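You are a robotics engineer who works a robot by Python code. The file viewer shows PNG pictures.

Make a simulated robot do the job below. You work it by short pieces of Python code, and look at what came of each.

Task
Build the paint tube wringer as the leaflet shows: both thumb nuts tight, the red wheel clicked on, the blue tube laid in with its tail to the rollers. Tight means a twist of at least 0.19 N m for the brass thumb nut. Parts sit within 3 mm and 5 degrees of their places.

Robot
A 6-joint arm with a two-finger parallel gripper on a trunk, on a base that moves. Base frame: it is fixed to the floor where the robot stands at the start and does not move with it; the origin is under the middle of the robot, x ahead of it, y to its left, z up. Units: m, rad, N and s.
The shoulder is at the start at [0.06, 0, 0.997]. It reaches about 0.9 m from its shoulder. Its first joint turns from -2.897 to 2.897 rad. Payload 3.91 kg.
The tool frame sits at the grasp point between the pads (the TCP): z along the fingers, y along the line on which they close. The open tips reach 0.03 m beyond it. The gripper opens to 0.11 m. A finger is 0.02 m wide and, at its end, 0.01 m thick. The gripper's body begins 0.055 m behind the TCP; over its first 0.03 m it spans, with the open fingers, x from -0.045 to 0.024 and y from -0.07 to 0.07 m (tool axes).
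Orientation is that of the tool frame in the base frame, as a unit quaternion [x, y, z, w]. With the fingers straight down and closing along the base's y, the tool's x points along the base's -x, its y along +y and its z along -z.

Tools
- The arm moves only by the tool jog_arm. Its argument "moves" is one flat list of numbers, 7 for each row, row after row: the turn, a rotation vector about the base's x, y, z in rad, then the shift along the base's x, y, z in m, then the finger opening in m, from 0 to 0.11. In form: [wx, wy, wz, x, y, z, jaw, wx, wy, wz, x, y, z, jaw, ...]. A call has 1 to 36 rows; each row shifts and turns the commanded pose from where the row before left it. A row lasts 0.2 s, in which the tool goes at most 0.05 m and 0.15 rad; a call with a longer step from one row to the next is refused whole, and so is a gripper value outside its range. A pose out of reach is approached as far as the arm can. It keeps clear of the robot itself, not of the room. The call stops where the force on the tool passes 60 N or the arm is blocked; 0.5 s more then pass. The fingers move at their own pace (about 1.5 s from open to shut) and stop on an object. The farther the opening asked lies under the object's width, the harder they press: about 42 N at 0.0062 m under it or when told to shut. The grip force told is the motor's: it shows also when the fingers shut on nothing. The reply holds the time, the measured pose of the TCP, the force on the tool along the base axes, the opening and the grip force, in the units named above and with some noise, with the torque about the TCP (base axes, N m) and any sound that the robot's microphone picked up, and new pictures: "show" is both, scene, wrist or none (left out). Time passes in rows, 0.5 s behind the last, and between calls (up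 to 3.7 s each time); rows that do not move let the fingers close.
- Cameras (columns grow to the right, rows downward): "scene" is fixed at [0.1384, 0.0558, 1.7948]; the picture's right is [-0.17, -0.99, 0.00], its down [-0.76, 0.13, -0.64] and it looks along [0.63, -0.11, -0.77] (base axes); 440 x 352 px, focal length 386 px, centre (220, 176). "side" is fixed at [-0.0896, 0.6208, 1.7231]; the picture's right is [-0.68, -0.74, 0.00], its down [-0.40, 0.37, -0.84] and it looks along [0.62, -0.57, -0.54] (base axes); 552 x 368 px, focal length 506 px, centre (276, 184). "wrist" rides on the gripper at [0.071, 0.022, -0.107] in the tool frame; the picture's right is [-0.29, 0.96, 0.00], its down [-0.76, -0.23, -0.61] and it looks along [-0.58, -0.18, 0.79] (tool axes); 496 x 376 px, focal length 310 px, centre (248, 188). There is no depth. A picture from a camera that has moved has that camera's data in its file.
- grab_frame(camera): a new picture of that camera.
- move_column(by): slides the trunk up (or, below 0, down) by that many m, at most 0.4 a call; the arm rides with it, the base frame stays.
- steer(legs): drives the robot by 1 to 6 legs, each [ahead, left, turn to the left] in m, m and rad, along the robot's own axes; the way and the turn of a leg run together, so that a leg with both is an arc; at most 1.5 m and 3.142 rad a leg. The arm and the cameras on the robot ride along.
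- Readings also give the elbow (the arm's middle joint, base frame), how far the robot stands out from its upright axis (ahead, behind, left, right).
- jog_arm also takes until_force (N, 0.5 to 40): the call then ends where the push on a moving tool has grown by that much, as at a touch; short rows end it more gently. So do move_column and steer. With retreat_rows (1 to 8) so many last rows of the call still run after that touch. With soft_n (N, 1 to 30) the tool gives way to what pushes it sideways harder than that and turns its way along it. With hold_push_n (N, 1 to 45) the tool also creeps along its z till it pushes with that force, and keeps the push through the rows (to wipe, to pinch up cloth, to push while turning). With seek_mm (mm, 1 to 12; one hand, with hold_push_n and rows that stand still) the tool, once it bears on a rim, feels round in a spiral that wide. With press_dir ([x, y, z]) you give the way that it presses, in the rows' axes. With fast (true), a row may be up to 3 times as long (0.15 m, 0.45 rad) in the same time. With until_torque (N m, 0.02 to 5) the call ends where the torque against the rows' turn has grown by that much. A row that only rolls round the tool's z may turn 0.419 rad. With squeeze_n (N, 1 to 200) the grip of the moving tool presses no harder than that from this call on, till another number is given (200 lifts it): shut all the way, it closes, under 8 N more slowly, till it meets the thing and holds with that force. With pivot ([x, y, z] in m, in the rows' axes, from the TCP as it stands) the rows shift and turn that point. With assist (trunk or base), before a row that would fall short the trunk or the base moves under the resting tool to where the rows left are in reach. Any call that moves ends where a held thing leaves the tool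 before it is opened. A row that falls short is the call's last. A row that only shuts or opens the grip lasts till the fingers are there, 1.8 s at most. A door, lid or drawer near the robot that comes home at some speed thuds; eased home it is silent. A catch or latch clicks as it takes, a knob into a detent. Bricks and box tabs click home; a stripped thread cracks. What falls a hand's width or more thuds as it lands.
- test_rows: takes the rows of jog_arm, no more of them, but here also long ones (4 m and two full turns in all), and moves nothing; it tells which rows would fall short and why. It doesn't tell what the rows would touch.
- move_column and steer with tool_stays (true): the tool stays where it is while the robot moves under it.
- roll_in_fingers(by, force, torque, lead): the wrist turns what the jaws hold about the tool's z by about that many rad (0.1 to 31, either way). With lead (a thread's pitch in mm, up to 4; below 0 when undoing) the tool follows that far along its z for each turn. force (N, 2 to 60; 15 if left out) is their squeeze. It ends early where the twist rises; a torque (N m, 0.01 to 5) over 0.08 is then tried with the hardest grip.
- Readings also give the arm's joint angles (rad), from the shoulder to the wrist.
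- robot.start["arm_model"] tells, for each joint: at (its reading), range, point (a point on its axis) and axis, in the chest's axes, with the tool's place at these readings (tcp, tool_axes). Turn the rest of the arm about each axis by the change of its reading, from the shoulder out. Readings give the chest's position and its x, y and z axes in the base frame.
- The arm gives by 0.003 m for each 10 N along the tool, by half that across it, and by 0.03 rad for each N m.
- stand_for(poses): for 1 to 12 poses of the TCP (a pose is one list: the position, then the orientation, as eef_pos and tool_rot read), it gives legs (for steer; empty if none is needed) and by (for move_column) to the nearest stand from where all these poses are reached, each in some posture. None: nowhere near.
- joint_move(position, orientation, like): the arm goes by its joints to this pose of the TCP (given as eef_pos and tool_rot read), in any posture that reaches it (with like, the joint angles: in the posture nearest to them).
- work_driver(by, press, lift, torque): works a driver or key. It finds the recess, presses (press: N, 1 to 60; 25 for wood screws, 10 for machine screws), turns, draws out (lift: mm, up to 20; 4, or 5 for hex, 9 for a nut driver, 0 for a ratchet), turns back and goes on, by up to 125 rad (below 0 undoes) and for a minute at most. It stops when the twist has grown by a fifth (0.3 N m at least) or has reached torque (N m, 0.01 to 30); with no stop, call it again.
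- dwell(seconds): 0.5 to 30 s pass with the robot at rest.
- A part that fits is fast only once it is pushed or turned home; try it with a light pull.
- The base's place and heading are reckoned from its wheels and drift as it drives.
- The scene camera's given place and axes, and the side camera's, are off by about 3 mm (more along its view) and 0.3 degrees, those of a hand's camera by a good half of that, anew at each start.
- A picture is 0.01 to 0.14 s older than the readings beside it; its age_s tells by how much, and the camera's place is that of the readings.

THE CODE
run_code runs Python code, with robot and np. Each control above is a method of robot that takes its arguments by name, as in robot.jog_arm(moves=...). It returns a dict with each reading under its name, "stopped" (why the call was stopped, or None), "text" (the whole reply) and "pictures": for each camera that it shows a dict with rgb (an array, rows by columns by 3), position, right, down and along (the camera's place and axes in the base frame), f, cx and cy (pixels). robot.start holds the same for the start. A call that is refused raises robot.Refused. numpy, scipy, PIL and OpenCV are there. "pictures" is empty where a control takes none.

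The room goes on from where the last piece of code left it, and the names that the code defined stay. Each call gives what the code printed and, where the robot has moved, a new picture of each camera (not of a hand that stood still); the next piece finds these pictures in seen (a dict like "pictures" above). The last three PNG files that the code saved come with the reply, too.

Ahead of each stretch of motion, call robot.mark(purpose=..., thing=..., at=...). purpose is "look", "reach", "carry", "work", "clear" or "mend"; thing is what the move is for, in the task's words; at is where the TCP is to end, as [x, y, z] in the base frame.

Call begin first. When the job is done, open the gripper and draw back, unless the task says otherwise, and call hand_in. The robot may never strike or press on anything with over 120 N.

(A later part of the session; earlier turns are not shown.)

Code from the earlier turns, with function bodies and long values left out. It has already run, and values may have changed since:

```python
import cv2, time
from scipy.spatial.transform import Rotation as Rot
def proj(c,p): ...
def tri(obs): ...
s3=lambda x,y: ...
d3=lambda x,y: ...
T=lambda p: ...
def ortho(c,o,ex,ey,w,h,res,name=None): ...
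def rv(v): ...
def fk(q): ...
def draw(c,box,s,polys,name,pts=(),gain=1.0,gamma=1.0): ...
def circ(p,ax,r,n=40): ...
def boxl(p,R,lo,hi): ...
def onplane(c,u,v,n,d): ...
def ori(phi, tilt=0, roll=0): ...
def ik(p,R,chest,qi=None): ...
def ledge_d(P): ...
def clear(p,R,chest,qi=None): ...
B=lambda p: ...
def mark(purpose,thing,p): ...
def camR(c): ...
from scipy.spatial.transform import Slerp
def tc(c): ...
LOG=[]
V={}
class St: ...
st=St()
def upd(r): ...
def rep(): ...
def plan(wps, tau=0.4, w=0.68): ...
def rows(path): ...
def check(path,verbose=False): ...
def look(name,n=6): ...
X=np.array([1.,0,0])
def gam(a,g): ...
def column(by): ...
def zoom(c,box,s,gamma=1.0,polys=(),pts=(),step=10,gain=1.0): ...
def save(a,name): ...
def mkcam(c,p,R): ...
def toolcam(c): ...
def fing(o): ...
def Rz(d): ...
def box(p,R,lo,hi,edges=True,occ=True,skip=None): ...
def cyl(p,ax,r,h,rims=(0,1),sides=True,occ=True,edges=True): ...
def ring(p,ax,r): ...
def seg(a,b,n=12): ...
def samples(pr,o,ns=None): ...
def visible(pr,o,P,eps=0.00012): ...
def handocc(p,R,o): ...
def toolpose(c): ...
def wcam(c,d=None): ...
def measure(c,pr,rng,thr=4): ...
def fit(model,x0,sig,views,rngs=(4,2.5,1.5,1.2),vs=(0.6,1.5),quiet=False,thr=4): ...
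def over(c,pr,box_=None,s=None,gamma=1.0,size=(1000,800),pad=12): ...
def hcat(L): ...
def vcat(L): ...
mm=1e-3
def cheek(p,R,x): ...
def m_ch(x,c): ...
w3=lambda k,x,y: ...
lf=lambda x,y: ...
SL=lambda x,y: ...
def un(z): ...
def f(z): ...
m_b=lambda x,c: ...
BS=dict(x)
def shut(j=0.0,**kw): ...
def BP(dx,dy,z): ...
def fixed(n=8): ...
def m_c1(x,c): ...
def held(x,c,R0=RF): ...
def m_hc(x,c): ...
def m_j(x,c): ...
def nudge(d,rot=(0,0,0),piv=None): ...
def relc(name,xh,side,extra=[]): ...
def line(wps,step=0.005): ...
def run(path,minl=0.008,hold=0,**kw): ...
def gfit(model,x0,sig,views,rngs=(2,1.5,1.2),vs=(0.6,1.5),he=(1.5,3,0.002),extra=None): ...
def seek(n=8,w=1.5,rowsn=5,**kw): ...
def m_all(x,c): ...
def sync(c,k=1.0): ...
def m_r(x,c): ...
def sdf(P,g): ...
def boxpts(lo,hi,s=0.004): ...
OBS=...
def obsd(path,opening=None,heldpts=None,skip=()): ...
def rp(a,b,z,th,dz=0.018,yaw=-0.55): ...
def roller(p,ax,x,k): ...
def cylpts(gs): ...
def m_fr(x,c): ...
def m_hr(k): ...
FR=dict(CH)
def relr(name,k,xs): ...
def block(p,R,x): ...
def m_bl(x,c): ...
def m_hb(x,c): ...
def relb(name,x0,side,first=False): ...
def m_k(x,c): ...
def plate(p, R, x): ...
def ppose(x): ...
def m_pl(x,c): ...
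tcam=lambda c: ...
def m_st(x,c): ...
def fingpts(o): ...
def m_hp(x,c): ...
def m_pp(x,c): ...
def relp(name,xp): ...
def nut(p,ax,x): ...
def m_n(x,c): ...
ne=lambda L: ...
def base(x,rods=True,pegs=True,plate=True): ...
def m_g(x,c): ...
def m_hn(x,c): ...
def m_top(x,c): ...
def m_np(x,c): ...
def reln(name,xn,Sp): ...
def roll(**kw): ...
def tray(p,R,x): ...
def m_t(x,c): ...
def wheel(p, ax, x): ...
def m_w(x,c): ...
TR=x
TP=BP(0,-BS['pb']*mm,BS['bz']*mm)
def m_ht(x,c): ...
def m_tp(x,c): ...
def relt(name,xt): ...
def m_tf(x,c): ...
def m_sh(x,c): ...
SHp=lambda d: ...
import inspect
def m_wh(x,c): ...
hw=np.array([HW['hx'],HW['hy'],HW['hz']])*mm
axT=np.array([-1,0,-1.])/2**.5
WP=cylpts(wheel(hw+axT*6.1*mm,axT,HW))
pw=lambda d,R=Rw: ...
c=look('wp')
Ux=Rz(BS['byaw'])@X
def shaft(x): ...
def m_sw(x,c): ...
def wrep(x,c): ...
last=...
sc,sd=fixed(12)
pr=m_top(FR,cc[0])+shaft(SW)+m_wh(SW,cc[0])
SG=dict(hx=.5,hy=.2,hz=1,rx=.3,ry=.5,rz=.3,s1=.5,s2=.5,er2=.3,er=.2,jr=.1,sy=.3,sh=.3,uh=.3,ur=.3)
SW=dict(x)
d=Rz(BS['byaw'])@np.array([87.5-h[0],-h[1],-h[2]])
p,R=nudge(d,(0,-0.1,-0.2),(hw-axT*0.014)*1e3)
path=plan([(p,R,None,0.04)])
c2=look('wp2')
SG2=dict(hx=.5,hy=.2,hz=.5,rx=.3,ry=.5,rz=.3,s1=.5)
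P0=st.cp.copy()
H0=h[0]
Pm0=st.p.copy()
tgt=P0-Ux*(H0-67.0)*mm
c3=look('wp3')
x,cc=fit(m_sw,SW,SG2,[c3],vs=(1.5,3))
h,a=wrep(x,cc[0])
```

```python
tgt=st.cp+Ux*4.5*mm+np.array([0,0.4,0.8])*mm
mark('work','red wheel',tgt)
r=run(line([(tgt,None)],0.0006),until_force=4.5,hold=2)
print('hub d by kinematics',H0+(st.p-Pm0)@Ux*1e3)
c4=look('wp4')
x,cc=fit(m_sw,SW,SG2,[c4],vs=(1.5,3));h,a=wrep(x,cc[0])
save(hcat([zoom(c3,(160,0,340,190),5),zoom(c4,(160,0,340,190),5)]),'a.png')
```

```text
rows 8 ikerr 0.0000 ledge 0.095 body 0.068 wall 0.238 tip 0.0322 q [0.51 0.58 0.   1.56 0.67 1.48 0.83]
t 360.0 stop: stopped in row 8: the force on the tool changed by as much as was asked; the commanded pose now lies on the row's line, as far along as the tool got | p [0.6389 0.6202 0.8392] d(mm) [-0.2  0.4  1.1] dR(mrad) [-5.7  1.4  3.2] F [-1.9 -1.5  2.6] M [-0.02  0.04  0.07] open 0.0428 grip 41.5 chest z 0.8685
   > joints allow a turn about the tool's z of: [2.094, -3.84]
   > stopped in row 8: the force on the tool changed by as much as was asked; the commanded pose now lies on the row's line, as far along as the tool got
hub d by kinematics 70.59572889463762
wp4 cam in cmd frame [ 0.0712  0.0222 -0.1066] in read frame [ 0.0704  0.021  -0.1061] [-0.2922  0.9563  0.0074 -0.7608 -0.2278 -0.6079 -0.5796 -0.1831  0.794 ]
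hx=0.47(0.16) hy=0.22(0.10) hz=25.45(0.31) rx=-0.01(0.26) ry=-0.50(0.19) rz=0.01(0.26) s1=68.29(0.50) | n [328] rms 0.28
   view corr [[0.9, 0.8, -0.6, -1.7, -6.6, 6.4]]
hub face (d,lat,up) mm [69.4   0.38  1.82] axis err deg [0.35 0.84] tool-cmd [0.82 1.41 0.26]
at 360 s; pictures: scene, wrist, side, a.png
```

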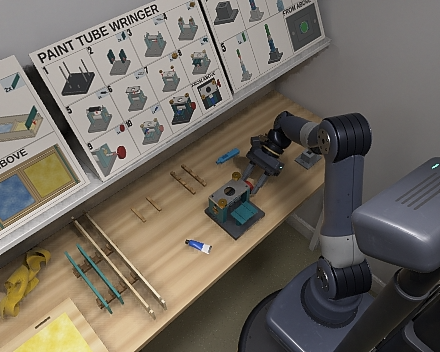

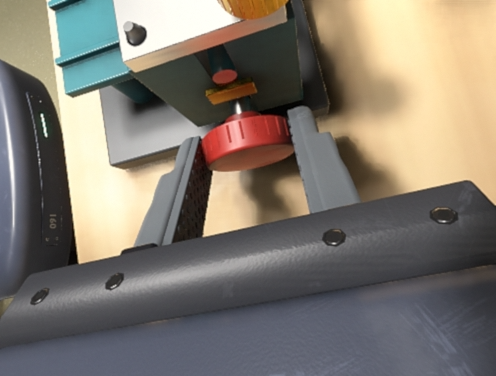

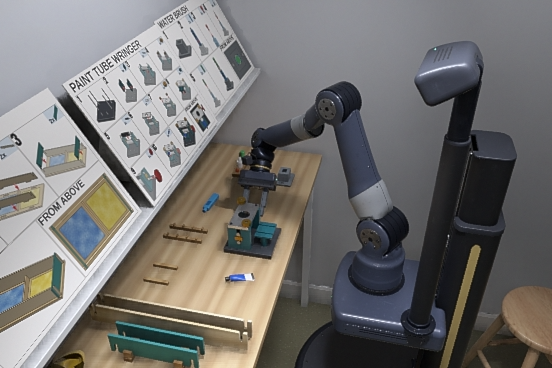

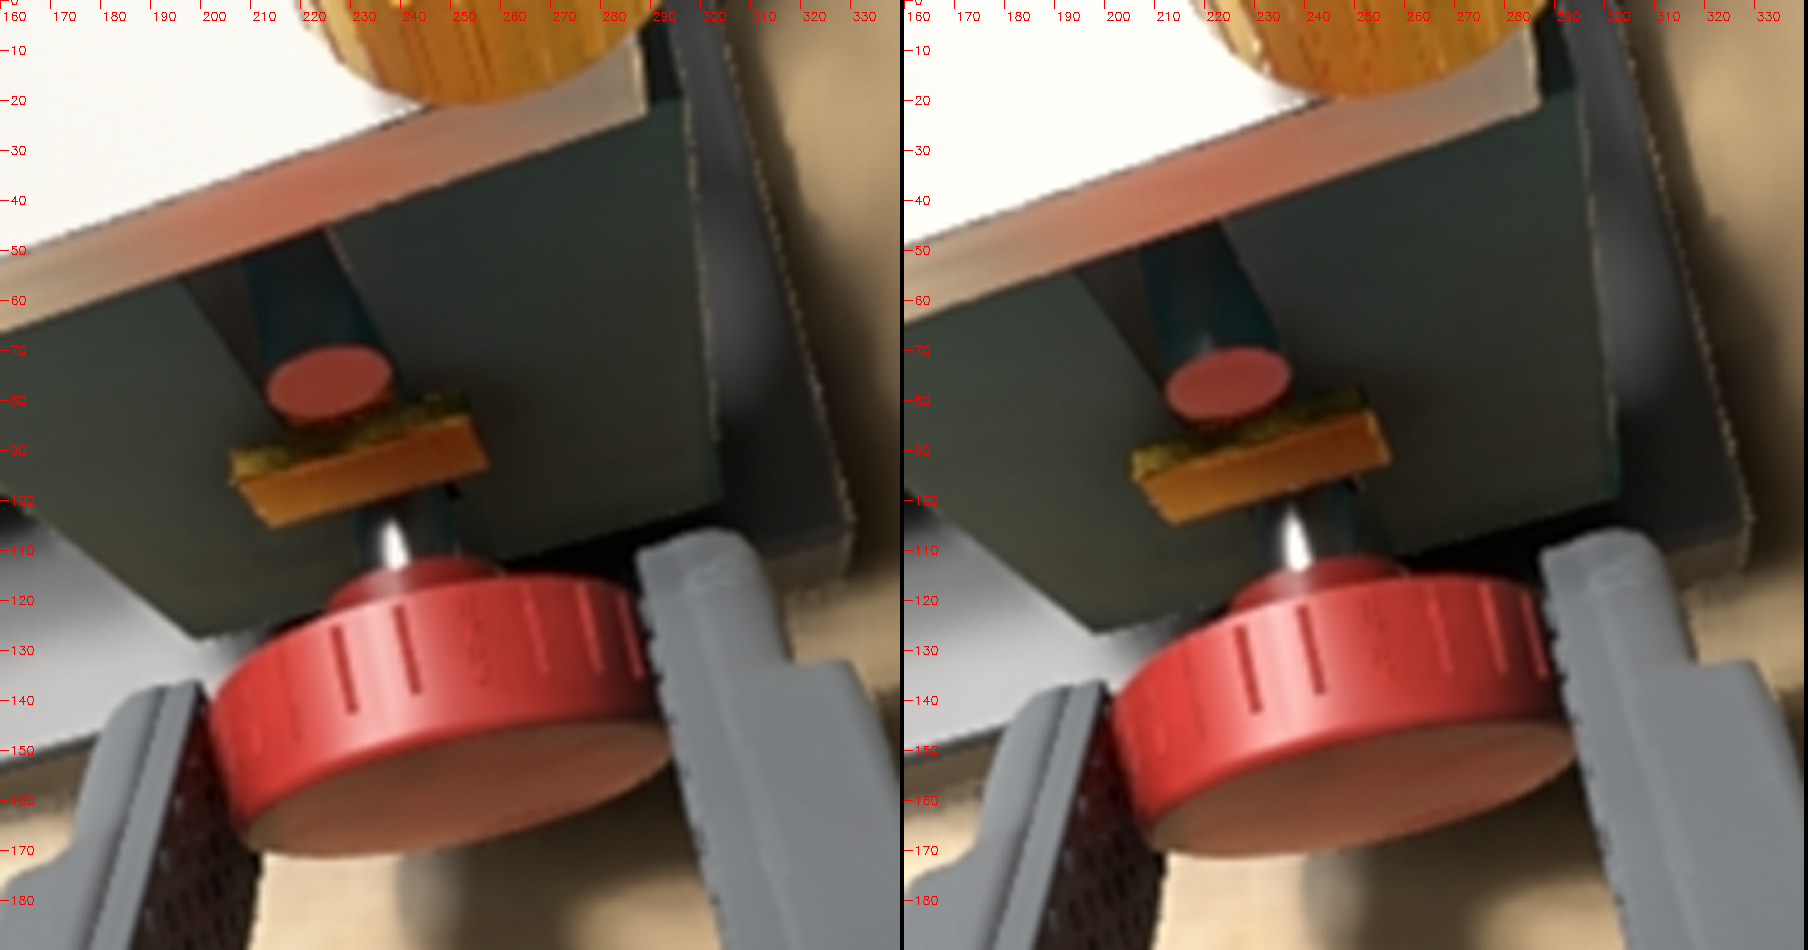

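```python
tcn=np.array([0.378,0.59,0.786]);L=[];TV=[]
for k,v in V.items():
    if 'open' not in v: continue
    w=wcam(v);uv=proj(w,tcn);z=(tcn-w['position'])@w['along']
    if z>0 and 0<uv[0]<496 and 0<uv[1]<260:
        r_=int(310*0.055/z);bx=(max(0,int(uv[0])-r_),max(0,int(uv[1])-r_),min(496,int(uv[0])+r_),min(376,int(uv[1])+r_))
        a=zoom(w,bx,max(2,int(560/(2*r_))),step=20);cv2.putText(a,k,(30,60),0,1,(255,255,0),2);L.append(a);TV.append(k);print(k,uv,z,w['position'])
sc,sd=fixed(12)
L+=[zoom(sc,(175,225,225,270),11),zoom(sd,(215,255,265,300),11)]
save(vcat([hcat(L[i:i+3]) for i in range(0,len(L),3)]),'a.png')
```

```text
c2hi [255.4282 111.8588] 0.5411261929447913 [0.1549 0.5639 1.2962]
c2 [258.9335 196.1177] 0.35489330610638925 [0.1555 0.5638 1.0617]
drop [252.6541 108.1912] 0.3070351035843092 [0.2534 0.5918 1.0776]
c2g2 [306.6572 236.697 ] 0.21682915496391517 [0.225  0.53   0.9372]
c2l [301.6673 216.7868] 0.23294020474314145 [0.225  0.5302 0.9574]
c1a [ 27.3228 130.6384] 0.23623322311470624 [0.1267 0.6411 0.9286]
n1a [295.6538 219.5408] 0.21322420166538586 [0.4754 0.4754 0.9422]
n1g [299.4606 244.3686] 0.19642995451322115 [0.4754 0.4746 0.9206]
n1p [187.774  170.4735] 0.29942010388930546 [0.5478 0.6476 1.0334]
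n1p2 [185.0931 179.0085] 0.2904602148207658 [0.5494 0.6473 1.0211]
n1p3 [184.5703 179.1651] 0.28834365592087924 [0.5483 0.6469 1.0194]
n1t2 [377.7289 124.0895] 0.24988706583134812 [0.519  0.5288 1.015 ]
n2a [ 51.16   162.0183] 0.1836078667309133 [0.3138 0.4498 0.9403]
n2g [ 32.0923 184.2287] 0.16792711916248088 [0.3141 0.4487 0.9198]
at 360 s; pictures: none, as the robot has not moved
```

View /tmp/a.png

```text
The path /tmp/a.png does not exist. Please provide a valid path.
```

```python
import os;print(os.getcwd(),[a.shape for a in L])
save(vcat([hcat(L[i:i+3]) for i in range(0,6,3)]),'a.png')
save(vcat([hcat([L[6],L[8],L[11]]),hcat([L[12],L[13],L[14]])]),'b.png')
```

```text
/workdir/runs/start0 [(558, 558, 3), (480, 480, 3), (550, 550, 3), (468, 468, 3), (438, 438, 3), (432, 297, 3), (474, 474, 3), (516, 516, 3), (560, 560, 3), (464, 464, 3), (472, 472, 3), (544, 544, 3), (552, 429, 3), (404, 266, 3), (495, 550, 3), (495, 550, 3)]
at 360 s; pictures: a.png, b.png
```

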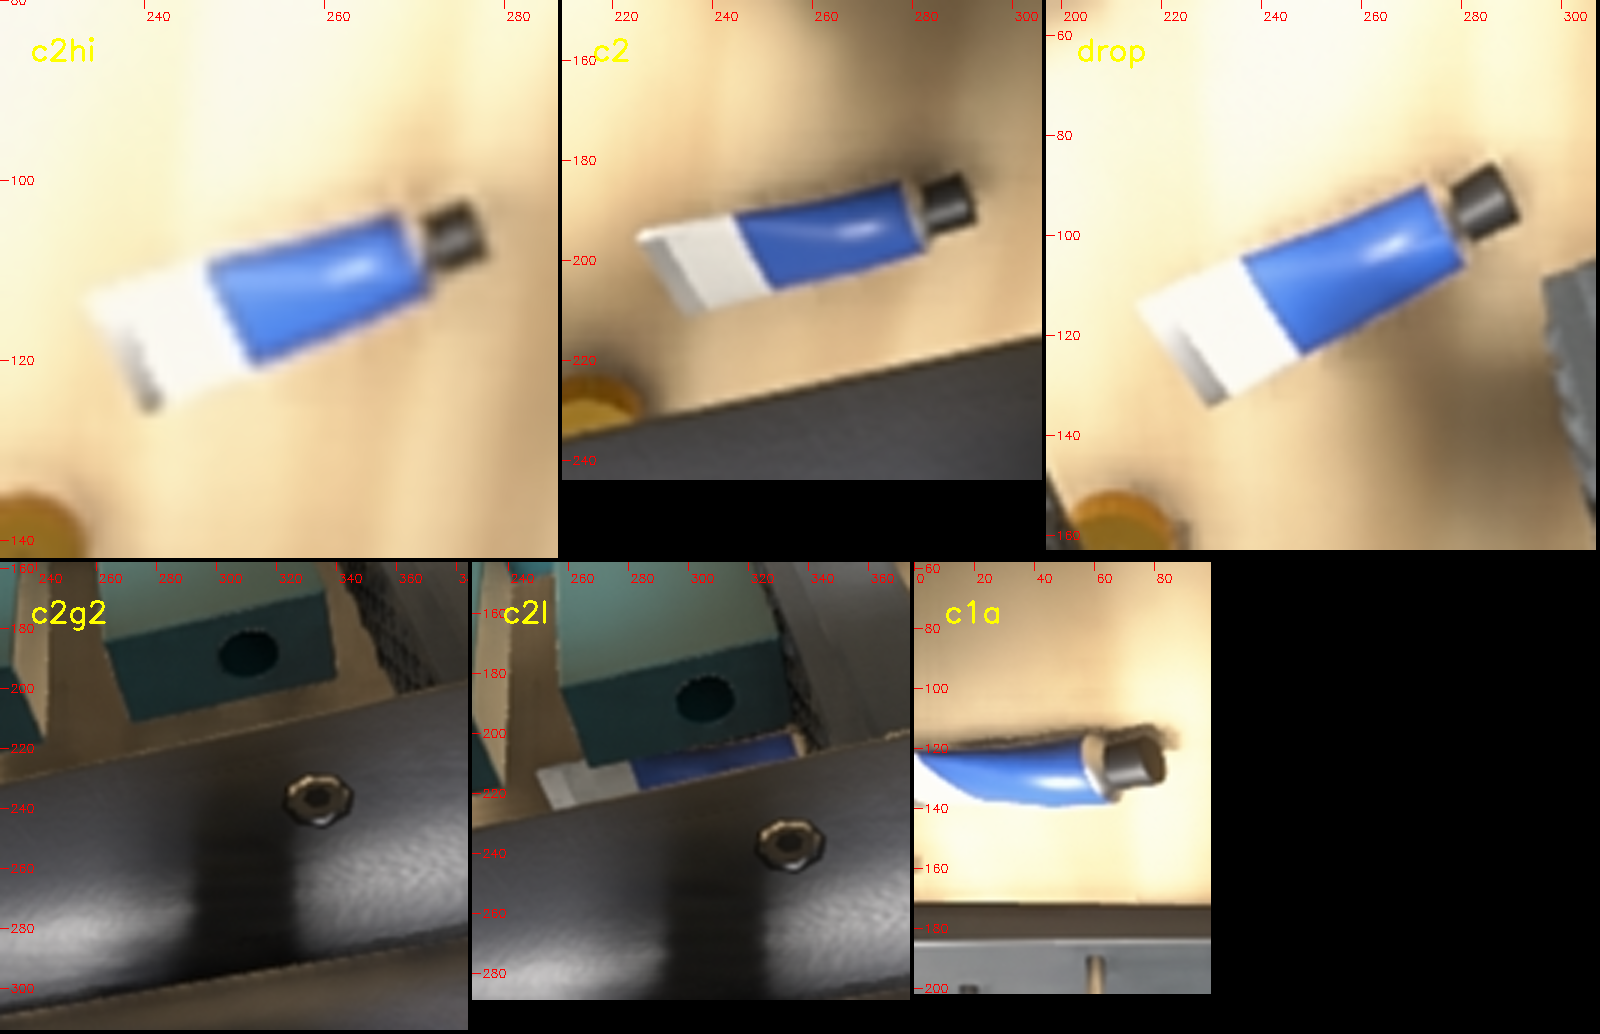

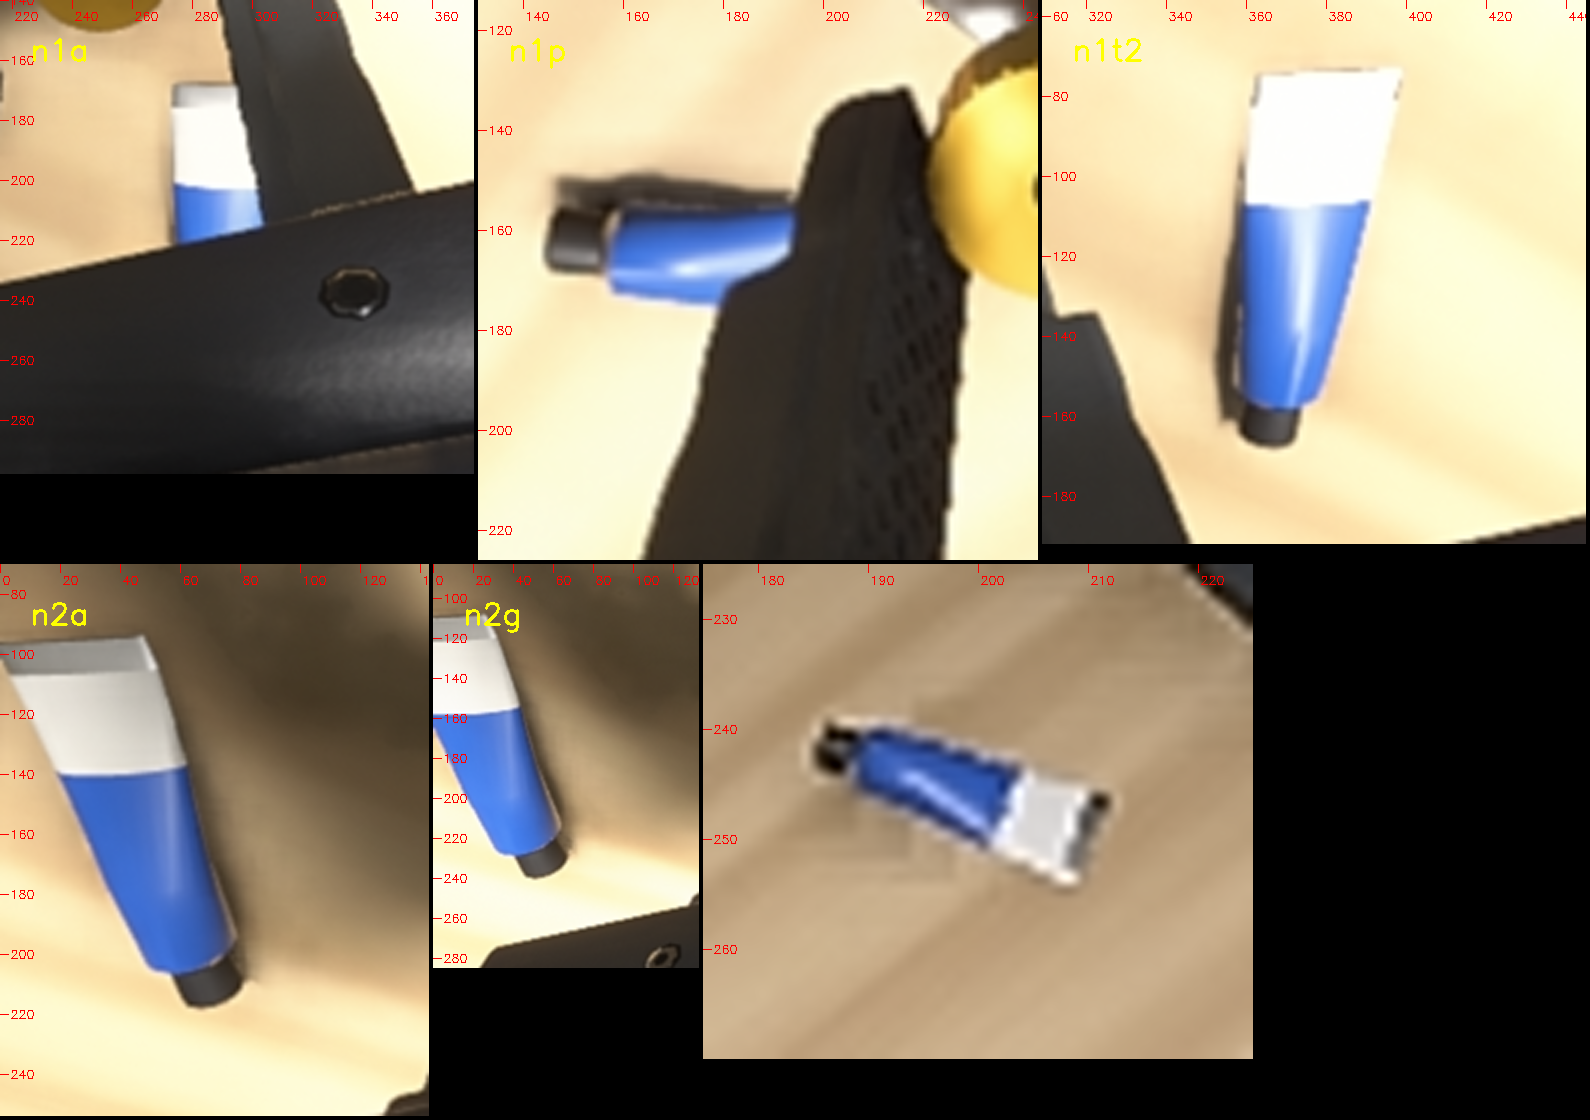

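```python
W={k:wcam(V[k]) for k in TV}
print(tri([(W['n1t2'],398.5,73),(W['drop'],215.5,113.5),(W['c2'],225,195),(W['n2a'],48,94)]))
print(tri([(W['n1t2'],362.5,74.5),(W['drop'],230,134.5),(W['c2'],235,211),(W['n1a'],274,168)]))
print(tri([(W['n1t2'],390.5,106),(W['drop'],236,104),(W['c2'],244.5,190.5),(W['n2a'],62,137)]))
print(tri([(W['n1t2'],359.5,107),(W['drop'],248,124),(W['c2'],252.5,206),(W['n2a'],20,139.5),(W['n1a'],274,201)]))
print(tri([(W['drop'],289.5,90.5),(W['c2'],291.5,187.3),(W['c1a'],80,123.5),(W['n1p'],145,161.5)]))
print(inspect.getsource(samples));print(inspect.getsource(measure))
save(hcat([zoom(W['c1a'],(0,100,100,150),10,gamma=1.5),zoom(W['n2a'],(0,85,100,225),6)]),'a.png')
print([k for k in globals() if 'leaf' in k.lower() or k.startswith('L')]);print(sorted(os.listdir('.'))[:60])
```

```text
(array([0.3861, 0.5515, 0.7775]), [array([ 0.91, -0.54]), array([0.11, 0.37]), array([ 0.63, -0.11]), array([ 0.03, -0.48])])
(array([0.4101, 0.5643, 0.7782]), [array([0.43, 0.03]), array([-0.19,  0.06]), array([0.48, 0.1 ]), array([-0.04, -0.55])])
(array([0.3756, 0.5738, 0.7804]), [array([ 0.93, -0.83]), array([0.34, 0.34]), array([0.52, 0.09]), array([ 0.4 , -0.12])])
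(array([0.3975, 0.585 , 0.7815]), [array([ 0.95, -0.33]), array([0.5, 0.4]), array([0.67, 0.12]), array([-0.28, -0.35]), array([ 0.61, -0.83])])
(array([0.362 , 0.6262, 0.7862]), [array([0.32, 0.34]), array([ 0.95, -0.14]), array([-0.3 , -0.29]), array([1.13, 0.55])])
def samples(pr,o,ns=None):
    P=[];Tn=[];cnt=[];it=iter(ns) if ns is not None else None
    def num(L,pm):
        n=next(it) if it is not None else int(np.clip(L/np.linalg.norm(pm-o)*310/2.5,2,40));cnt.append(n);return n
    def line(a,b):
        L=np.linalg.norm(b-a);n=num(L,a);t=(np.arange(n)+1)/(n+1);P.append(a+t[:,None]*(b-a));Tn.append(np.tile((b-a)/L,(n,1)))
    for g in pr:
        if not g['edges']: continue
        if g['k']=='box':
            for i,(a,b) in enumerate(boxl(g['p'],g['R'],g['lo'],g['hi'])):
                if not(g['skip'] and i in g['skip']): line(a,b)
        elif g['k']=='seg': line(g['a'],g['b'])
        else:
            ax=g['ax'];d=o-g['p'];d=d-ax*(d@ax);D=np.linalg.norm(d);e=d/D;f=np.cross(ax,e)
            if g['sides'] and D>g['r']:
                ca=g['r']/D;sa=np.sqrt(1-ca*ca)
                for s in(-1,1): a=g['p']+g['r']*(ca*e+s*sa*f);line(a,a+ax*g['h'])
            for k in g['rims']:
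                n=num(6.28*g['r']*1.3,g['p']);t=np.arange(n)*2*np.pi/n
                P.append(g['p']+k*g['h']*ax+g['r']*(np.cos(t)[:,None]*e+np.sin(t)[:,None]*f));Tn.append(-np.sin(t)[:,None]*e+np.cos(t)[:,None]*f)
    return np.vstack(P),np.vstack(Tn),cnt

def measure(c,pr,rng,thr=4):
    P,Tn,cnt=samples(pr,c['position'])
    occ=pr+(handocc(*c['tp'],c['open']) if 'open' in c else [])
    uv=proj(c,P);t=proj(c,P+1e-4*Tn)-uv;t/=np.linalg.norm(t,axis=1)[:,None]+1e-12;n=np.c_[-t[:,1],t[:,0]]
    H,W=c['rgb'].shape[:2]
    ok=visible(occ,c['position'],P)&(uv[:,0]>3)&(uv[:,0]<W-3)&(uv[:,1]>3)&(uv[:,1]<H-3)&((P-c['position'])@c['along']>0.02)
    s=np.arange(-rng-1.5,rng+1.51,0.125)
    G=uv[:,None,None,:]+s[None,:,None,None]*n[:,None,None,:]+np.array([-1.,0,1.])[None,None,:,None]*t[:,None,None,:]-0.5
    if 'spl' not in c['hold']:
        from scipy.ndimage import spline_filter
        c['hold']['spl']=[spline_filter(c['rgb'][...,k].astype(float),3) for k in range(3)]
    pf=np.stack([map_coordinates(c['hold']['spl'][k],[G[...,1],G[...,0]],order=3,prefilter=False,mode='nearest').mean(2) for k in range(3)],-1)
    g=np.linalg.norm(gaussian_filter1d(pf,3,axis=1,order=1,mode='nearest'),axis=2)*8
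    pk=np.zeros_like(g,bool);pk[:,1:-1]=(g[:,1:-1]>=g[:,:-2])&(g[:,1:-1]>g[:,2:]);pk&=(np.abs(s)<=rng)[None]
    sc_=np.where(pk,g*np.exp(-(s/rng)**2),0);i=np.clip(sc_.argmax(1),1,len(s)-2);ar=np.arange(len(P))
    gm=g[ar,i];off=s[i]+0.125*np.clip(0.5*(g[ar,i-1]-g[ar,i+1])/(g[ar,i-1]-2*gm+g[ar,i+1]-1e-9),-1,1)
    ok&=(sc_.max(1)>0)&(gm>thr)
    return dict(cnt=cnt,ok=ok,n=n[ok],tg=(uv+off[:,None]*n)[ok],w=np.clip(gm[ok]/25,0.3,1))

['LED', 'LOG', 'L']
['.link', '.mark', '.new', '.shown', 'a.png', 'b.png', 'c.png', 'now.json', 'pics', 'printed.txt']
at 360 s; pictures: a.png
```

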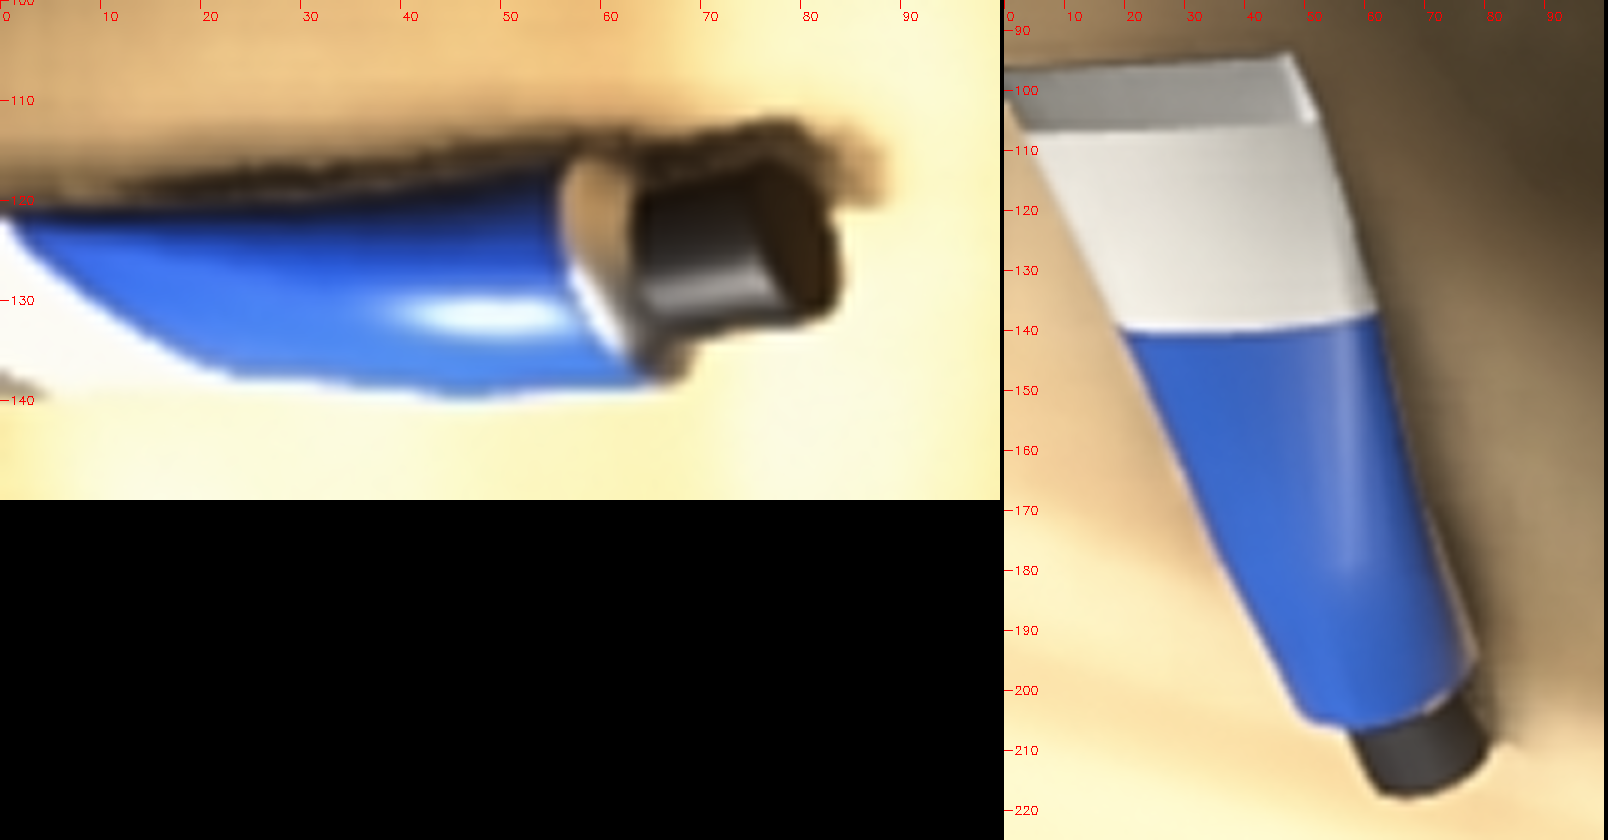

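```python
def tube(p,R,x,c):
    # p: tail centre at the underside; R[:,0] towards the cap, R[:,2] up
    Q=lambda s,v,w:p+R@(np.array([s,v,w])*mm)
    o=R.T@(c['position']-p)*1e3
    S=[(5,x['a0']-.3,0.8),(x['t1'],x['a1'],x['b1']),((x['t1']+x['t2'])/2,x['a2'],x['b2']),(x['t2'],x['a3'],x['b3'])]
    th=np.linspace(-np.pi,np.pi,721)
    def arc(i):
        s,a,b=S[i];A=S[max(i-1,0)];Bb=S[min(i+1,3)];da=(Bb[1]-A[1])/(Bb[0]-A[0]);db=(Bb[2]-A[2])/(Bb[0]-A[0])
        t0=np.arctan2((o[2]-b)/b,o[1]/a);t=t0+th
        P=np.c_[np.full_like(t,s),a*np.cos(t),b+b*np.sin(t)]
        n=np.cross(np.c_[0*t,-a*np.sin(t),b*np.cos(t)],np.c_[1+0*t,da*np.cos(t),db*(1+np.sin(t))])
        f=((o-P)*n).sum(1);out=[]
        for sl in(slice(360,None,-1),slice(360,None)):
            ff=f[sl];tt=t[sl];k=np.argmax(ff<0);k=k if k>0 else 180
            out.append(tt[k-1]+(tt[k]-tt[k-1])*ff[k-1]/(ff[k-1]-ff[k]))
        return out
    A=[arc(i) for i in range(4)];E=lambda i,t:Q(S[i][0],S[i][1]*np.cos(t),S[i][2]*(1+np.sin(t)))
    pr=[seg(Q(0,-x['a0'],1),Q(0,x['a0'],1))]
    for i in range(3):
        for k in(0,1): pr.append(seg(E(i,A[i][k]),E(i+1,A[i+1][k])))
    for i in(1,3):
        t=np.linspace(A[i][0]+.2,A[i][1]-.2,7);pr+=[seg(E(i,t[k]),E(i,t[k+1])) for k in range(6)]
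    ax=R@rv([0,-np.radians(x['cp']),0])@X
    pr.append(cyl(Q(x['t3'],0,x['ch'])-ax*x['cl']*mm,ax,x['cr']*mm,x['cl']*mm,rims=(1,)))
    pr.append(cyl(Q(x['t2']-12,0,x['b3']-1.4),R@np.array([1,0,0.115]),7*mm,11.5*mm,edges=False))
    return pr
def m_tu(x,c): return tube(np.array([x['ta'],x['tb'],x['tz']])*mm,Rz(x['tyaw'])@rv(np.radians([x['tro'],x['tpi'],0])),x,c)
TU=dict(ta=398.1,tb=557.9,tz=777.3,tyaw=118,tro=0,tpi=0,a0=13.6,t1=24.3,a1=12.4,b1=3.2,a2=10.7,b2=6.3,t2=64.5,a3=9,b3=8.6,t3=77.5,ch=9,cr=6,cl=9,cp=0)
vv=[V[k] for k in('c2','drop','c1a','n1t2','n2a','n2g','n1p')]
for v in vv: v.setdefault('hold',{})
sg={k:1 for k in TU};sg.update(tpi=0,tro=1,cl=0,cp=4,tz=.5)
TU,cc=fit(m_tu,TU,sg,vv,rngs=(3,2,1.5,1.2))
Ls=[over(c,m_tu(TU,c),size=(560,480)) for c in cc]
save(vcat([hcat(Ls[:3]),hcat(Ls[3:])]),'a.png')
```

```text
ta=398.12(0.29) tb=557.63(0.26) tz=777.28(0.32) tyaw=117.49(0.11) tro=-0.32(0.39) a0=14.36(0.12) t1=24.30(0.11) a1=12.42(0.09) b1=3.04(0.10) a2=10.56(0.10) b2=6.99(0.13) t2=64.19(0.15) a3=9.13(0.10) b3=8.92(0.10) t3=76.77(0.16) ch=9.05(0.17) cr=5.94(0.06) cp=-0.02(1.04) | n [95, 101, 84, 104, 125, 112, 42] rms 0.23
   view corr [[-0.3, 0.5, 0.1, 0.7, 0.3, 0.3], [0.1, 0.1, -0.0, 0.2, -0.1, -0.2], [-0.0, -0.2, -0.2, -0.0, 0.1, -0.3], [0.4, -0.4, 0.3, 0.2, 0.0, 0.8], [0.0, -0.4, -0.3, -0.6, 0.1, 0.1], [-0.2, 1.1, 0.2, 0.3, 0.1, 0.6], [-0.1, -0.5, 0.1, -0.5, 0.1, 0.3]]
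at 360 s; pictures: a.png
```

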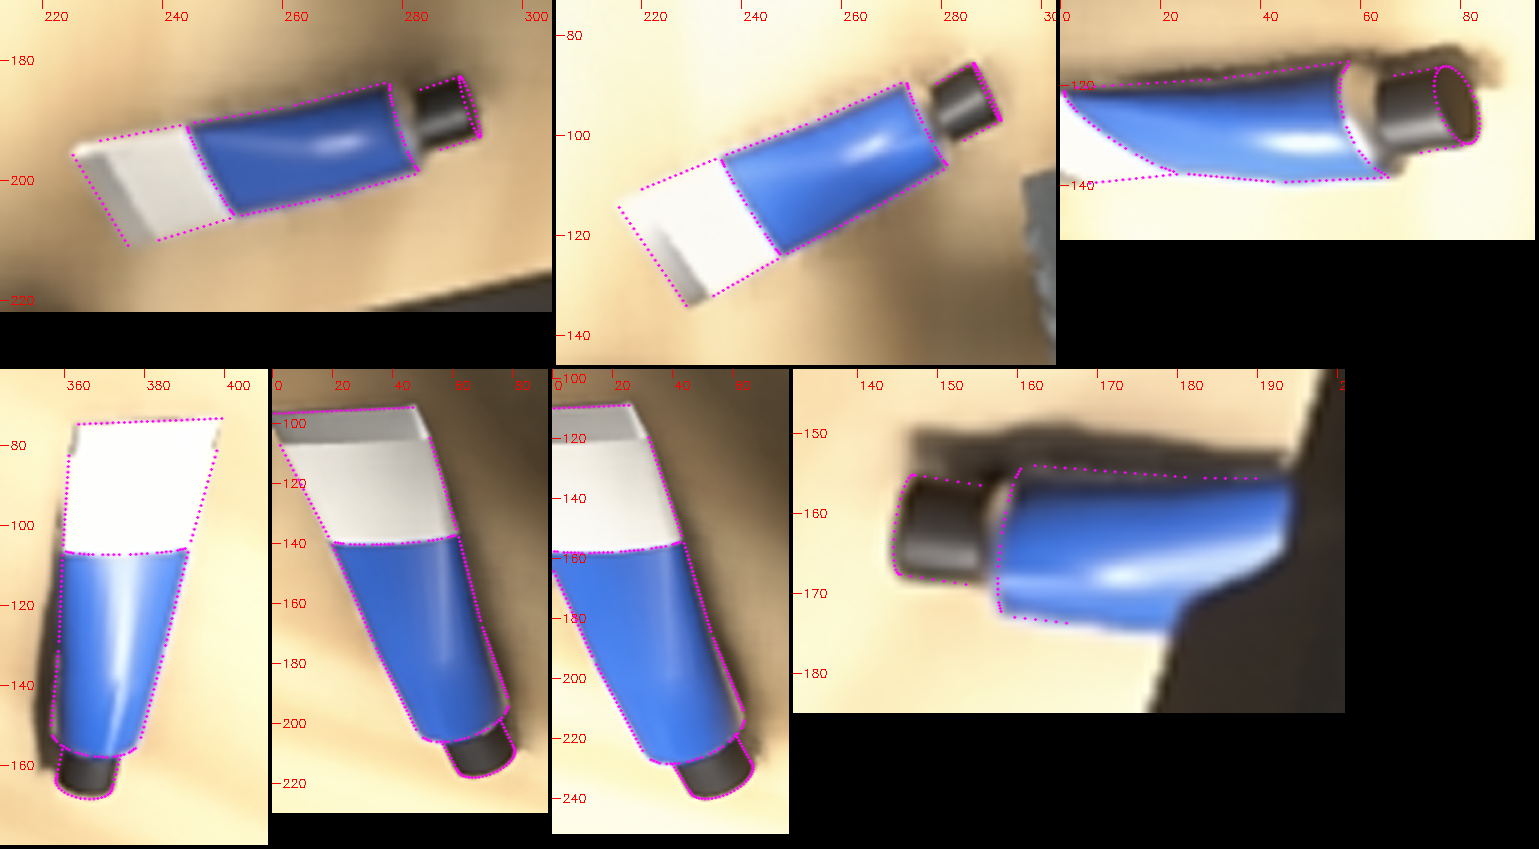

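```python
OBS['wheel']=wheel(SHp(88.8),Ux,dict(dh=12.2,dr=22,uh=8.1,ur=8.6))
T0=np.array([TU['ta'],TU['tb'],TU['tz']])*mm;Rt=ori(TU['tyaw'])
gt=T0+Rz(TU['tyaw'])@[0.056,0,0.036]
Rp=ori(270+BS['byaw']);gp=BP(0,-(0.0257+0.056),0.7932+0.0377+0.036)
print(gt,gp,TP,{k:round(float(TR[k]),2) for k in('tl','tw','tt','th','rbx','rbw','rbh')})
Rm=Slerp([0,1],Rot.from_matrix([st.cR,Rt]))
p1=st.cp-0.04*st.cR[:,2]+[-0.008,0,0.008]
pre=gt+[0,0,0.04]
pa=plan([(None,None,0.058,0.1)],tau=0.01)
sv=(st.cp.copy(),st.cR.copy(),st.jaw);st.jaw=0.058
path=plan([(p1,None,None,0.09),([0.635,0.612,0.935],Rm(0.25).as_matrix(),None,0.15),([0.56,0.603,0.95],Rm(0.5).as_matrix(),0.05,0.18),([0.44,0.602,0.945],Rm(0.8).as_matrix(),0.042,0.18),(pre+[0.005,0,0.035],Rt,0.04,0.15),(pre,Rt,0.04,0.09)],w=0.66)
obsd(path);o=check(path,True)
print(robot.test_rows(moves=rows(path))['text'])
st.jaw=sv[2]
pp=[(gt,Rt,0.04)]+[(gt+(gp-gt)*t+[0,0,0.04],ori(TU['tyaw']+t*(269.4-TU['tyaw'])),0.02) for t in np.linspace(0,1,9)]+[(gp,Rp,0.02)]
o=check(path+pp)
```

```text
[0.3723 0.6073 0.8133] [0.5372 0.54   0.8669] [0.5374 0.5574 0.7932] {'tl': 67.41, 'tw': 49.34, 'tt': 5.98, 'th': 31.72, 'rbx': 17.08, 'rbw': 3.68, 'rbh': 3.84}
{'fing-wheel': (6.4, 0)}
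[0.6412 0.6198 0.842 ] [0.51 0.58 0.   1.55 0.66 1.49 0.83] [0.    0.091 0.072 0.239 0.037]
[0.6473 0.6196 0.8528] [0.53 0.57 0.   1.53 0.66 1.52 0.85] [0.    0.082 0.083 0.239 0.048]
[0.6539 0.6192 0.8688] [0.54 0.54 0.   1.5  0.65 1.56 0.88] [0.    0.07  0.099 0.239 0.063]
[0.6528 0.6176 0.8885] [0.53 0.49 0.   1.5  0.63 1.56 0.97] [0.    0.056 0.121 0.241 0.082]
[0.6444 0.6149 0.9116] [0.5  0.41 0.   1.51 0.61 1.54 1.13] [0.    0.044 0.147 0.244 0.103]
[0.6295 0.6118 0.9303] [0.45 0.32 0.   1.53 0.57 1.5  1.3 ] [0.    0.035 0.17  0.247 0.12 ]
[0.6055 0.6085 0.9409] [0.37 0.25 0.   1.57 0.52 1.45 1.5 ] [0.    0.033 0.185 0.251 0.129]
[0.5759 0.6052 0.9463] [0.26 0.19 0.   1.6  0.46 1.38 1.71] [0.    0.031 0.196 0.249 0.134]
[0.5441 0.6032 0.9487] [0.14 0.15 0.   1.61 0.38 1.33 1.95] [0.    0.028 0.203 0.245 0.137]
[0.5098 0.6026 0.9479] [-0.    0.14  0.    1.61  0.3   1.3   2.19] [0.    0.022 0.207 0.24  0.136]
[0.4751 0.6023 0.9464] [-0.14  0.15  0.    1.59  0.21  1.28  2.44] [0.    0.016 0.21  0.234 0.135]
[0.4439 0.6026 0.9402] [-0.26  0.19  0.    1.56  0.14  1.29  2.66] [0.    0.012 0.208 0.228 0.13 ]
[0.4188 0.6038 0.9257] [-0.35  0.24  0.    1.54  0.08  1.28  2.84] [0.    0.019 0.197 0.222 0.116]
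[0.3974 0.6056 0.9064] [-0.42  0.3   0.    1.53  0.03  1.27  2.99] [0.    0.032 0.181 0.216 0.098]
[0.3816 0.6069 0.8876] [-0.43  0.35  0.    1.52  0.05  1.26  3.  ] [0.013 0.051 0.165 0.211 0.08 ]
[0.3747 0.6073 0.87  ] [-0.44  0.39  0.    1.53  0.06  1.22  3.  ] [0.018 0.056 0.148 0.21  0.063]
[0.3729 0.6073 0.8577] [-0.44  0.4   0.    1.55  0.06  1.19  3.  ] [0.018 0.058 0.136 0.21  0.051]
[0.3723 0.6073 0.8533] [-0.44  0.41  0.    1.55  0.06  1.17  3.  ] [0.018 0.059 0.131 0.21  0.046]
rows 18 ikerr 0.0184 ledge 0.012 body 0.072 wall 0.210 tip 0.0367 q [-0.44  0.41  0.    1.55  0.06  1.17  3.  ]
would fall short: row 15, 16 (row 15: joint 6 at its end (1 is at the shoulder); short by 0.019 m and 0.052 rad; no clear posture reaches the last pose from here; it does with the base 0.1 m ahead and 0.0 to the left; it does with the tool turned by [0.122, 0.227, 0.0] rad about the base axes; with assist the robot looks for a place from which the rows are in reach)
rows 29 ikerr 0.0184 ledge 0.012 body 0.072 wall 0.210 tip 0.0063 q [-0.1   0.11  0.    1.87  0.    1.16  0.09]
at 360 s; pictures: scene, wrist, side
```

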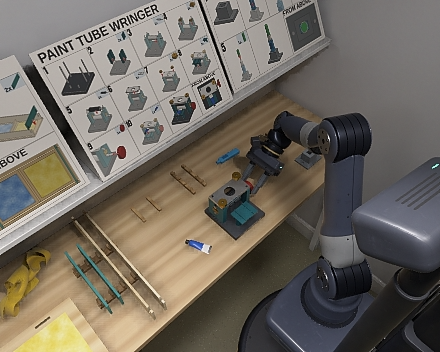

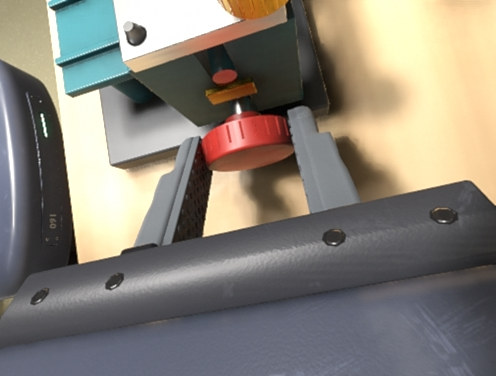

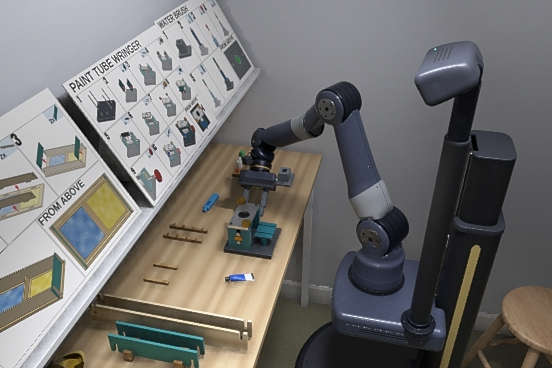

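```python
am=robot.start['arm_model'];print(str(am)[:1500])
st.jaw=0.058
for off in(3,4,5,6,7,8):
    Rt=ori(TU['tyaw']+off);Rm=Slerp([0,1],Rot.from_matrix([st.cR,Rt]))
    path=plan([(p1,None,None,0.09),([0.635,0.60,0.93],Rm(0.25).as_matrix(),None,0.15),([0.56,0.578,0.945],Rm(0.5).as_matrix(),0.05,0.18),([0.445,0.578,0.94],Rm(0.75).as_matrix(),0.042,0.18),(pre+[0.008,-0.004,0.03],Rt,0.04,0.15),(pre,Rt,0.04,0.09)],w=0.66)
    print(off,robot.test_rows(moves=rows(path+[(gt,Rt,0.04)]))['text'][:200]);obsd(path);o=check(path+[(gt,Rt,0.04)])
st.jaw=sv[2]
```

```text
{'at': [0.54646, 0.23405, 0.0, 1.25873, 0.0, 1.64811, -0.54803], 'range': [[-2.86234, 2.86234], [-1.46608, 2.05949], [0.0, 0.0], [0.03491, 2.6529], [-2.86234, 2.86234], [-2.00713, 2.00713], [-3.00197, 3.00197]], 'point': [[0.0597, -0.0001, -0.1654], [0.0597, -0.0001, 0.0002], [0.0813, -0.0132, 0.1064], [0.1067, -0.0288, 0.3612], [0.2003, -0.0857, 0.3397], [0.3949, -0.2041, 0.3576], [0.395, -0.2041, 0.2876]], 'axis': [[0.0003, 0.0001, -1.0], [0.5196, 0.8544, 0.0002], [0.0, 0.0, 0.0], [0.5196, 0.8544, 0.0002], [0.8518, -0.518, 0.0781], [0.5196, 0.8544, 0.0002], [0.0009, -0.0003, -1.0]], 'slides': [False, False, False, False, False, False, False], 'tcp': [0.3951, -0.2041, 0.1526], 'tool_axes': [[-1.0, -0.0016, -0.0009], [-0.0016, 1.0, -0.0003], [0.0009, -0.0003, -1.0]]}
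3 would fall short: row 16 (row 16: joint 6 at its end (1 is at the shoulder); short by 0.02 m and 0.035 rad; no clear posture reaches the last pose from here; it does with the base 0.071 m ahead and 0.
{'fing-nuts': (12.0, 11), 'fing-wheel': (6.4, 0)}
rows 19 ikerr 0.0111 ledge 0.036 body 0.072 wall 0.210 tip 0.0063 q [-0.46  0.47  0.    1.61  0.04  1.06  3.  ]
4 would fall short: row 15 (row 15: joint 6 at its end (1 is at the shoulder); short by 0.012 m and 0.035 rad; no clear posture reaches the last pose from here; it does with the base 0.071 m ahead and 0
{'fing-nuts': (13.9, 10), 'fing-wheel': (6.4, 0)}
rows 18 ikerr 0.0087 ledge 0.035 body 0.072 wall 0.211 tip 0.0063 q [-0.47  0.47  0.    1.61  0.03  1.07  3.  ]
5 would fall short: row 15 (row 15: joint 6 at its end (1 is at the shoulder); short by 0.007 m and 0.017 rad; no clear posture reaches the last pose from here; it does with the base 0.071 m ahead and 0
{'fing-nuts': (13.8, 10), 'fing-wheel': (6.4, 0)}
rows 18 ikerr 0.0063 ledge 0.036 body 0.072 wall 0.211 tip 0.0063 q [-0.47  0.47  0.    1.61  0.02  1.07  3.  ]
6 every row is in reach
{'fing-nuts': (13.7, 10), 'fing-wheel': (6.4, 0)}
rows 18 ikerr 0.0038 ledge 0.036 body 0.072 wall 0.211 tip 0.0063 q [-0.48  0.47  0.    1.61  0.01  1.07  3.  ]
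7 every row is in reach
{'fing-nuts': (13.6, 10), 'fing-wheel': (6.4, 0)}
rows 18 ikerr 0.0014 ledge 0.036 body 0.072 wall 0.212 tip 0.0063 q [-0.49  0.47  0.    1.61  0.01  1.07  3.  ]
8 every row is in reach
{'fing-nuts': (13.5, 10), 'fing-wheel': (6.4, 0)}
rows 18 ikerr 0.0000 ledge 0.037 body 0.072 wall 0.212 tip 0.0063 q [-0.49  0.47  0.    1.61 -0.    1.07  2.99]
at 360 s; pictures: scene, wrist, side
```

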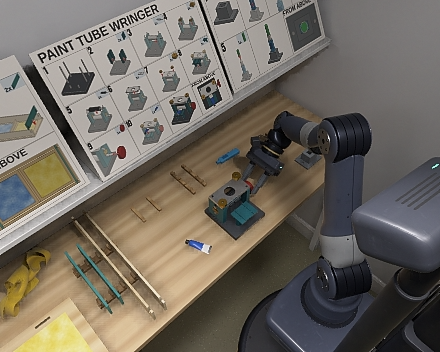

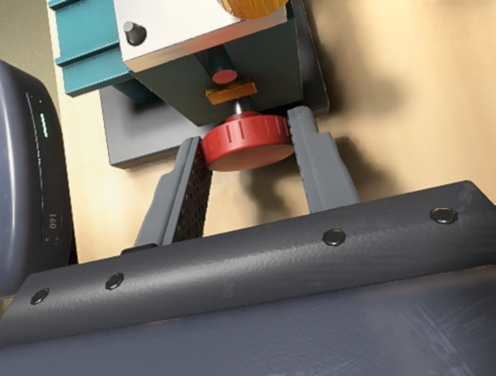

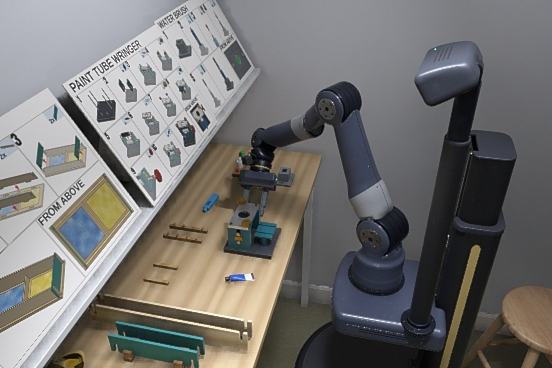

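```python
Rt=ori(TU['tyaw']+8.5);Rm=Slerp([0,1],Rot.from_matrix([st.cR,Rt]))
mark('clear','red wheel',p1)
shut(0.058)
path=plan([(p1,None,None,0.09),([0.635,0.60,0.93],Rm(0.25).as_matrix(),None,0.15),([0.56,0.58,0.947],Rm(0.5).as_matrix(),0.05,0.18),([0.44,0.58,0.945],Rm(0.76).as_matrix(),0.044,0.18),(pre+[0.008,-0.004,0.03],Rt,0.042,0.15),(pre,Rt,0.042,0.09)],w=0.66)
assert obsd(path)>0.005
run(path[:3]);cw=look('wr')
mark('reach','blue tube',gt)
run(path[3:]);c=look('ua')
x,cc=fit(m_tu,TU,dict(ta=.3,tb=.3,tz=.2,tyaw=.3),[c],vs=(1,3));TUa=x
print('tool-cmd',(cc[0]['tp'][0]-st.cp)*1e3)
save(hcat([zoom(cw,(0,0,496,376),2,step=50),over(cc[0],m_tu(x,cc[0]),(0,0,496,376),2)]),'a.png')
```

```text
t 360.6 stop: None | p [0.6389 0.6187 0.8382] d(mm) [-0.1 -1.1  0.1] dR(mrad) [-6.8  2.5 -4.1] F [ 0.3 -0.1 -0.4] M [-0.01  0.03 -0.01] open 0.0578 grip 0.0 chest z 0.8684
   > mean force: [-0.76, 0.05, 0.56]
   > joints allow a turn about the tool's z of: [2.094, -3.84]
{'fing-wheel': (6.4, 0)}
rows 3 ikerr 0.0000 ledge 0.069 body 0.072 wall 0.239 tip 0.0369 q [0.54 0.54 0.   1.5  0.65 1.56 0.88]
t 361.7 stop: None | p [0.6541 0.6184 0.8706] d(mm) [ 0.  -0.1  0.3] dR(mrad) [-0.2 -0.7 -5.4] F [-0.5 -0.2  0.2] M [ 0.01  0.04 -0.01] open 0.0578 grip 0.1 chest z 0.8684
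   > joints allow a turn about the tool's z of: [2.094, -3.84]
wr cam in cmd frame [ 0.0696  0.0225 -0.1071] in read frame [ 0.0695  0.0227 -0.1068] [-0.2954  0.9554 -0.0019 -0.7583 -0.2356 -0.6079 -0.5812 -0.178   0.7939]
rows 14 ikerr 0.0000 ledge 0.033 body 0.124 wall 0.212 tip 0.0463 q [-0.49  0.41  0.    1.55 -0.    1.18  2.99]
t 364.9 stop: None | p [0.3705 0.6059 0.8554] d(mm) [-1.8 -1.4  2.1] dR(mrad) [-2.   2.  -6.2] F [-0.1 -0.4 -0.2] M [-0.03 -0.03  0.02] open 0.0428 grip 0.1 chest z 0.8697
   > joints allow a turn about the tool's z of: [0.0, -5.934]
ua cam in cmd frame [ 0.071   0.021  -0.1067] in read frame [ 0.0712  0.0225 -0.1047] [-0.2958  0.9552  0.0015 -0.759  -0.2341 -0.6074 -0.5799 -0.1809  0.7944]
ta=398.09(0.29) tb=557.59(0.29) tz=777.33(0.20) tyaw=117.43(0.17) | n [148] rms 0.26
   view corr [[0.4, 0.5, -1.3, 1.3, -0.4, 0.7]]
tool-cmd [-0.5989 -0.198   0.075 ]
at 365 s; pictures: scene, wrist, side, a.png
```

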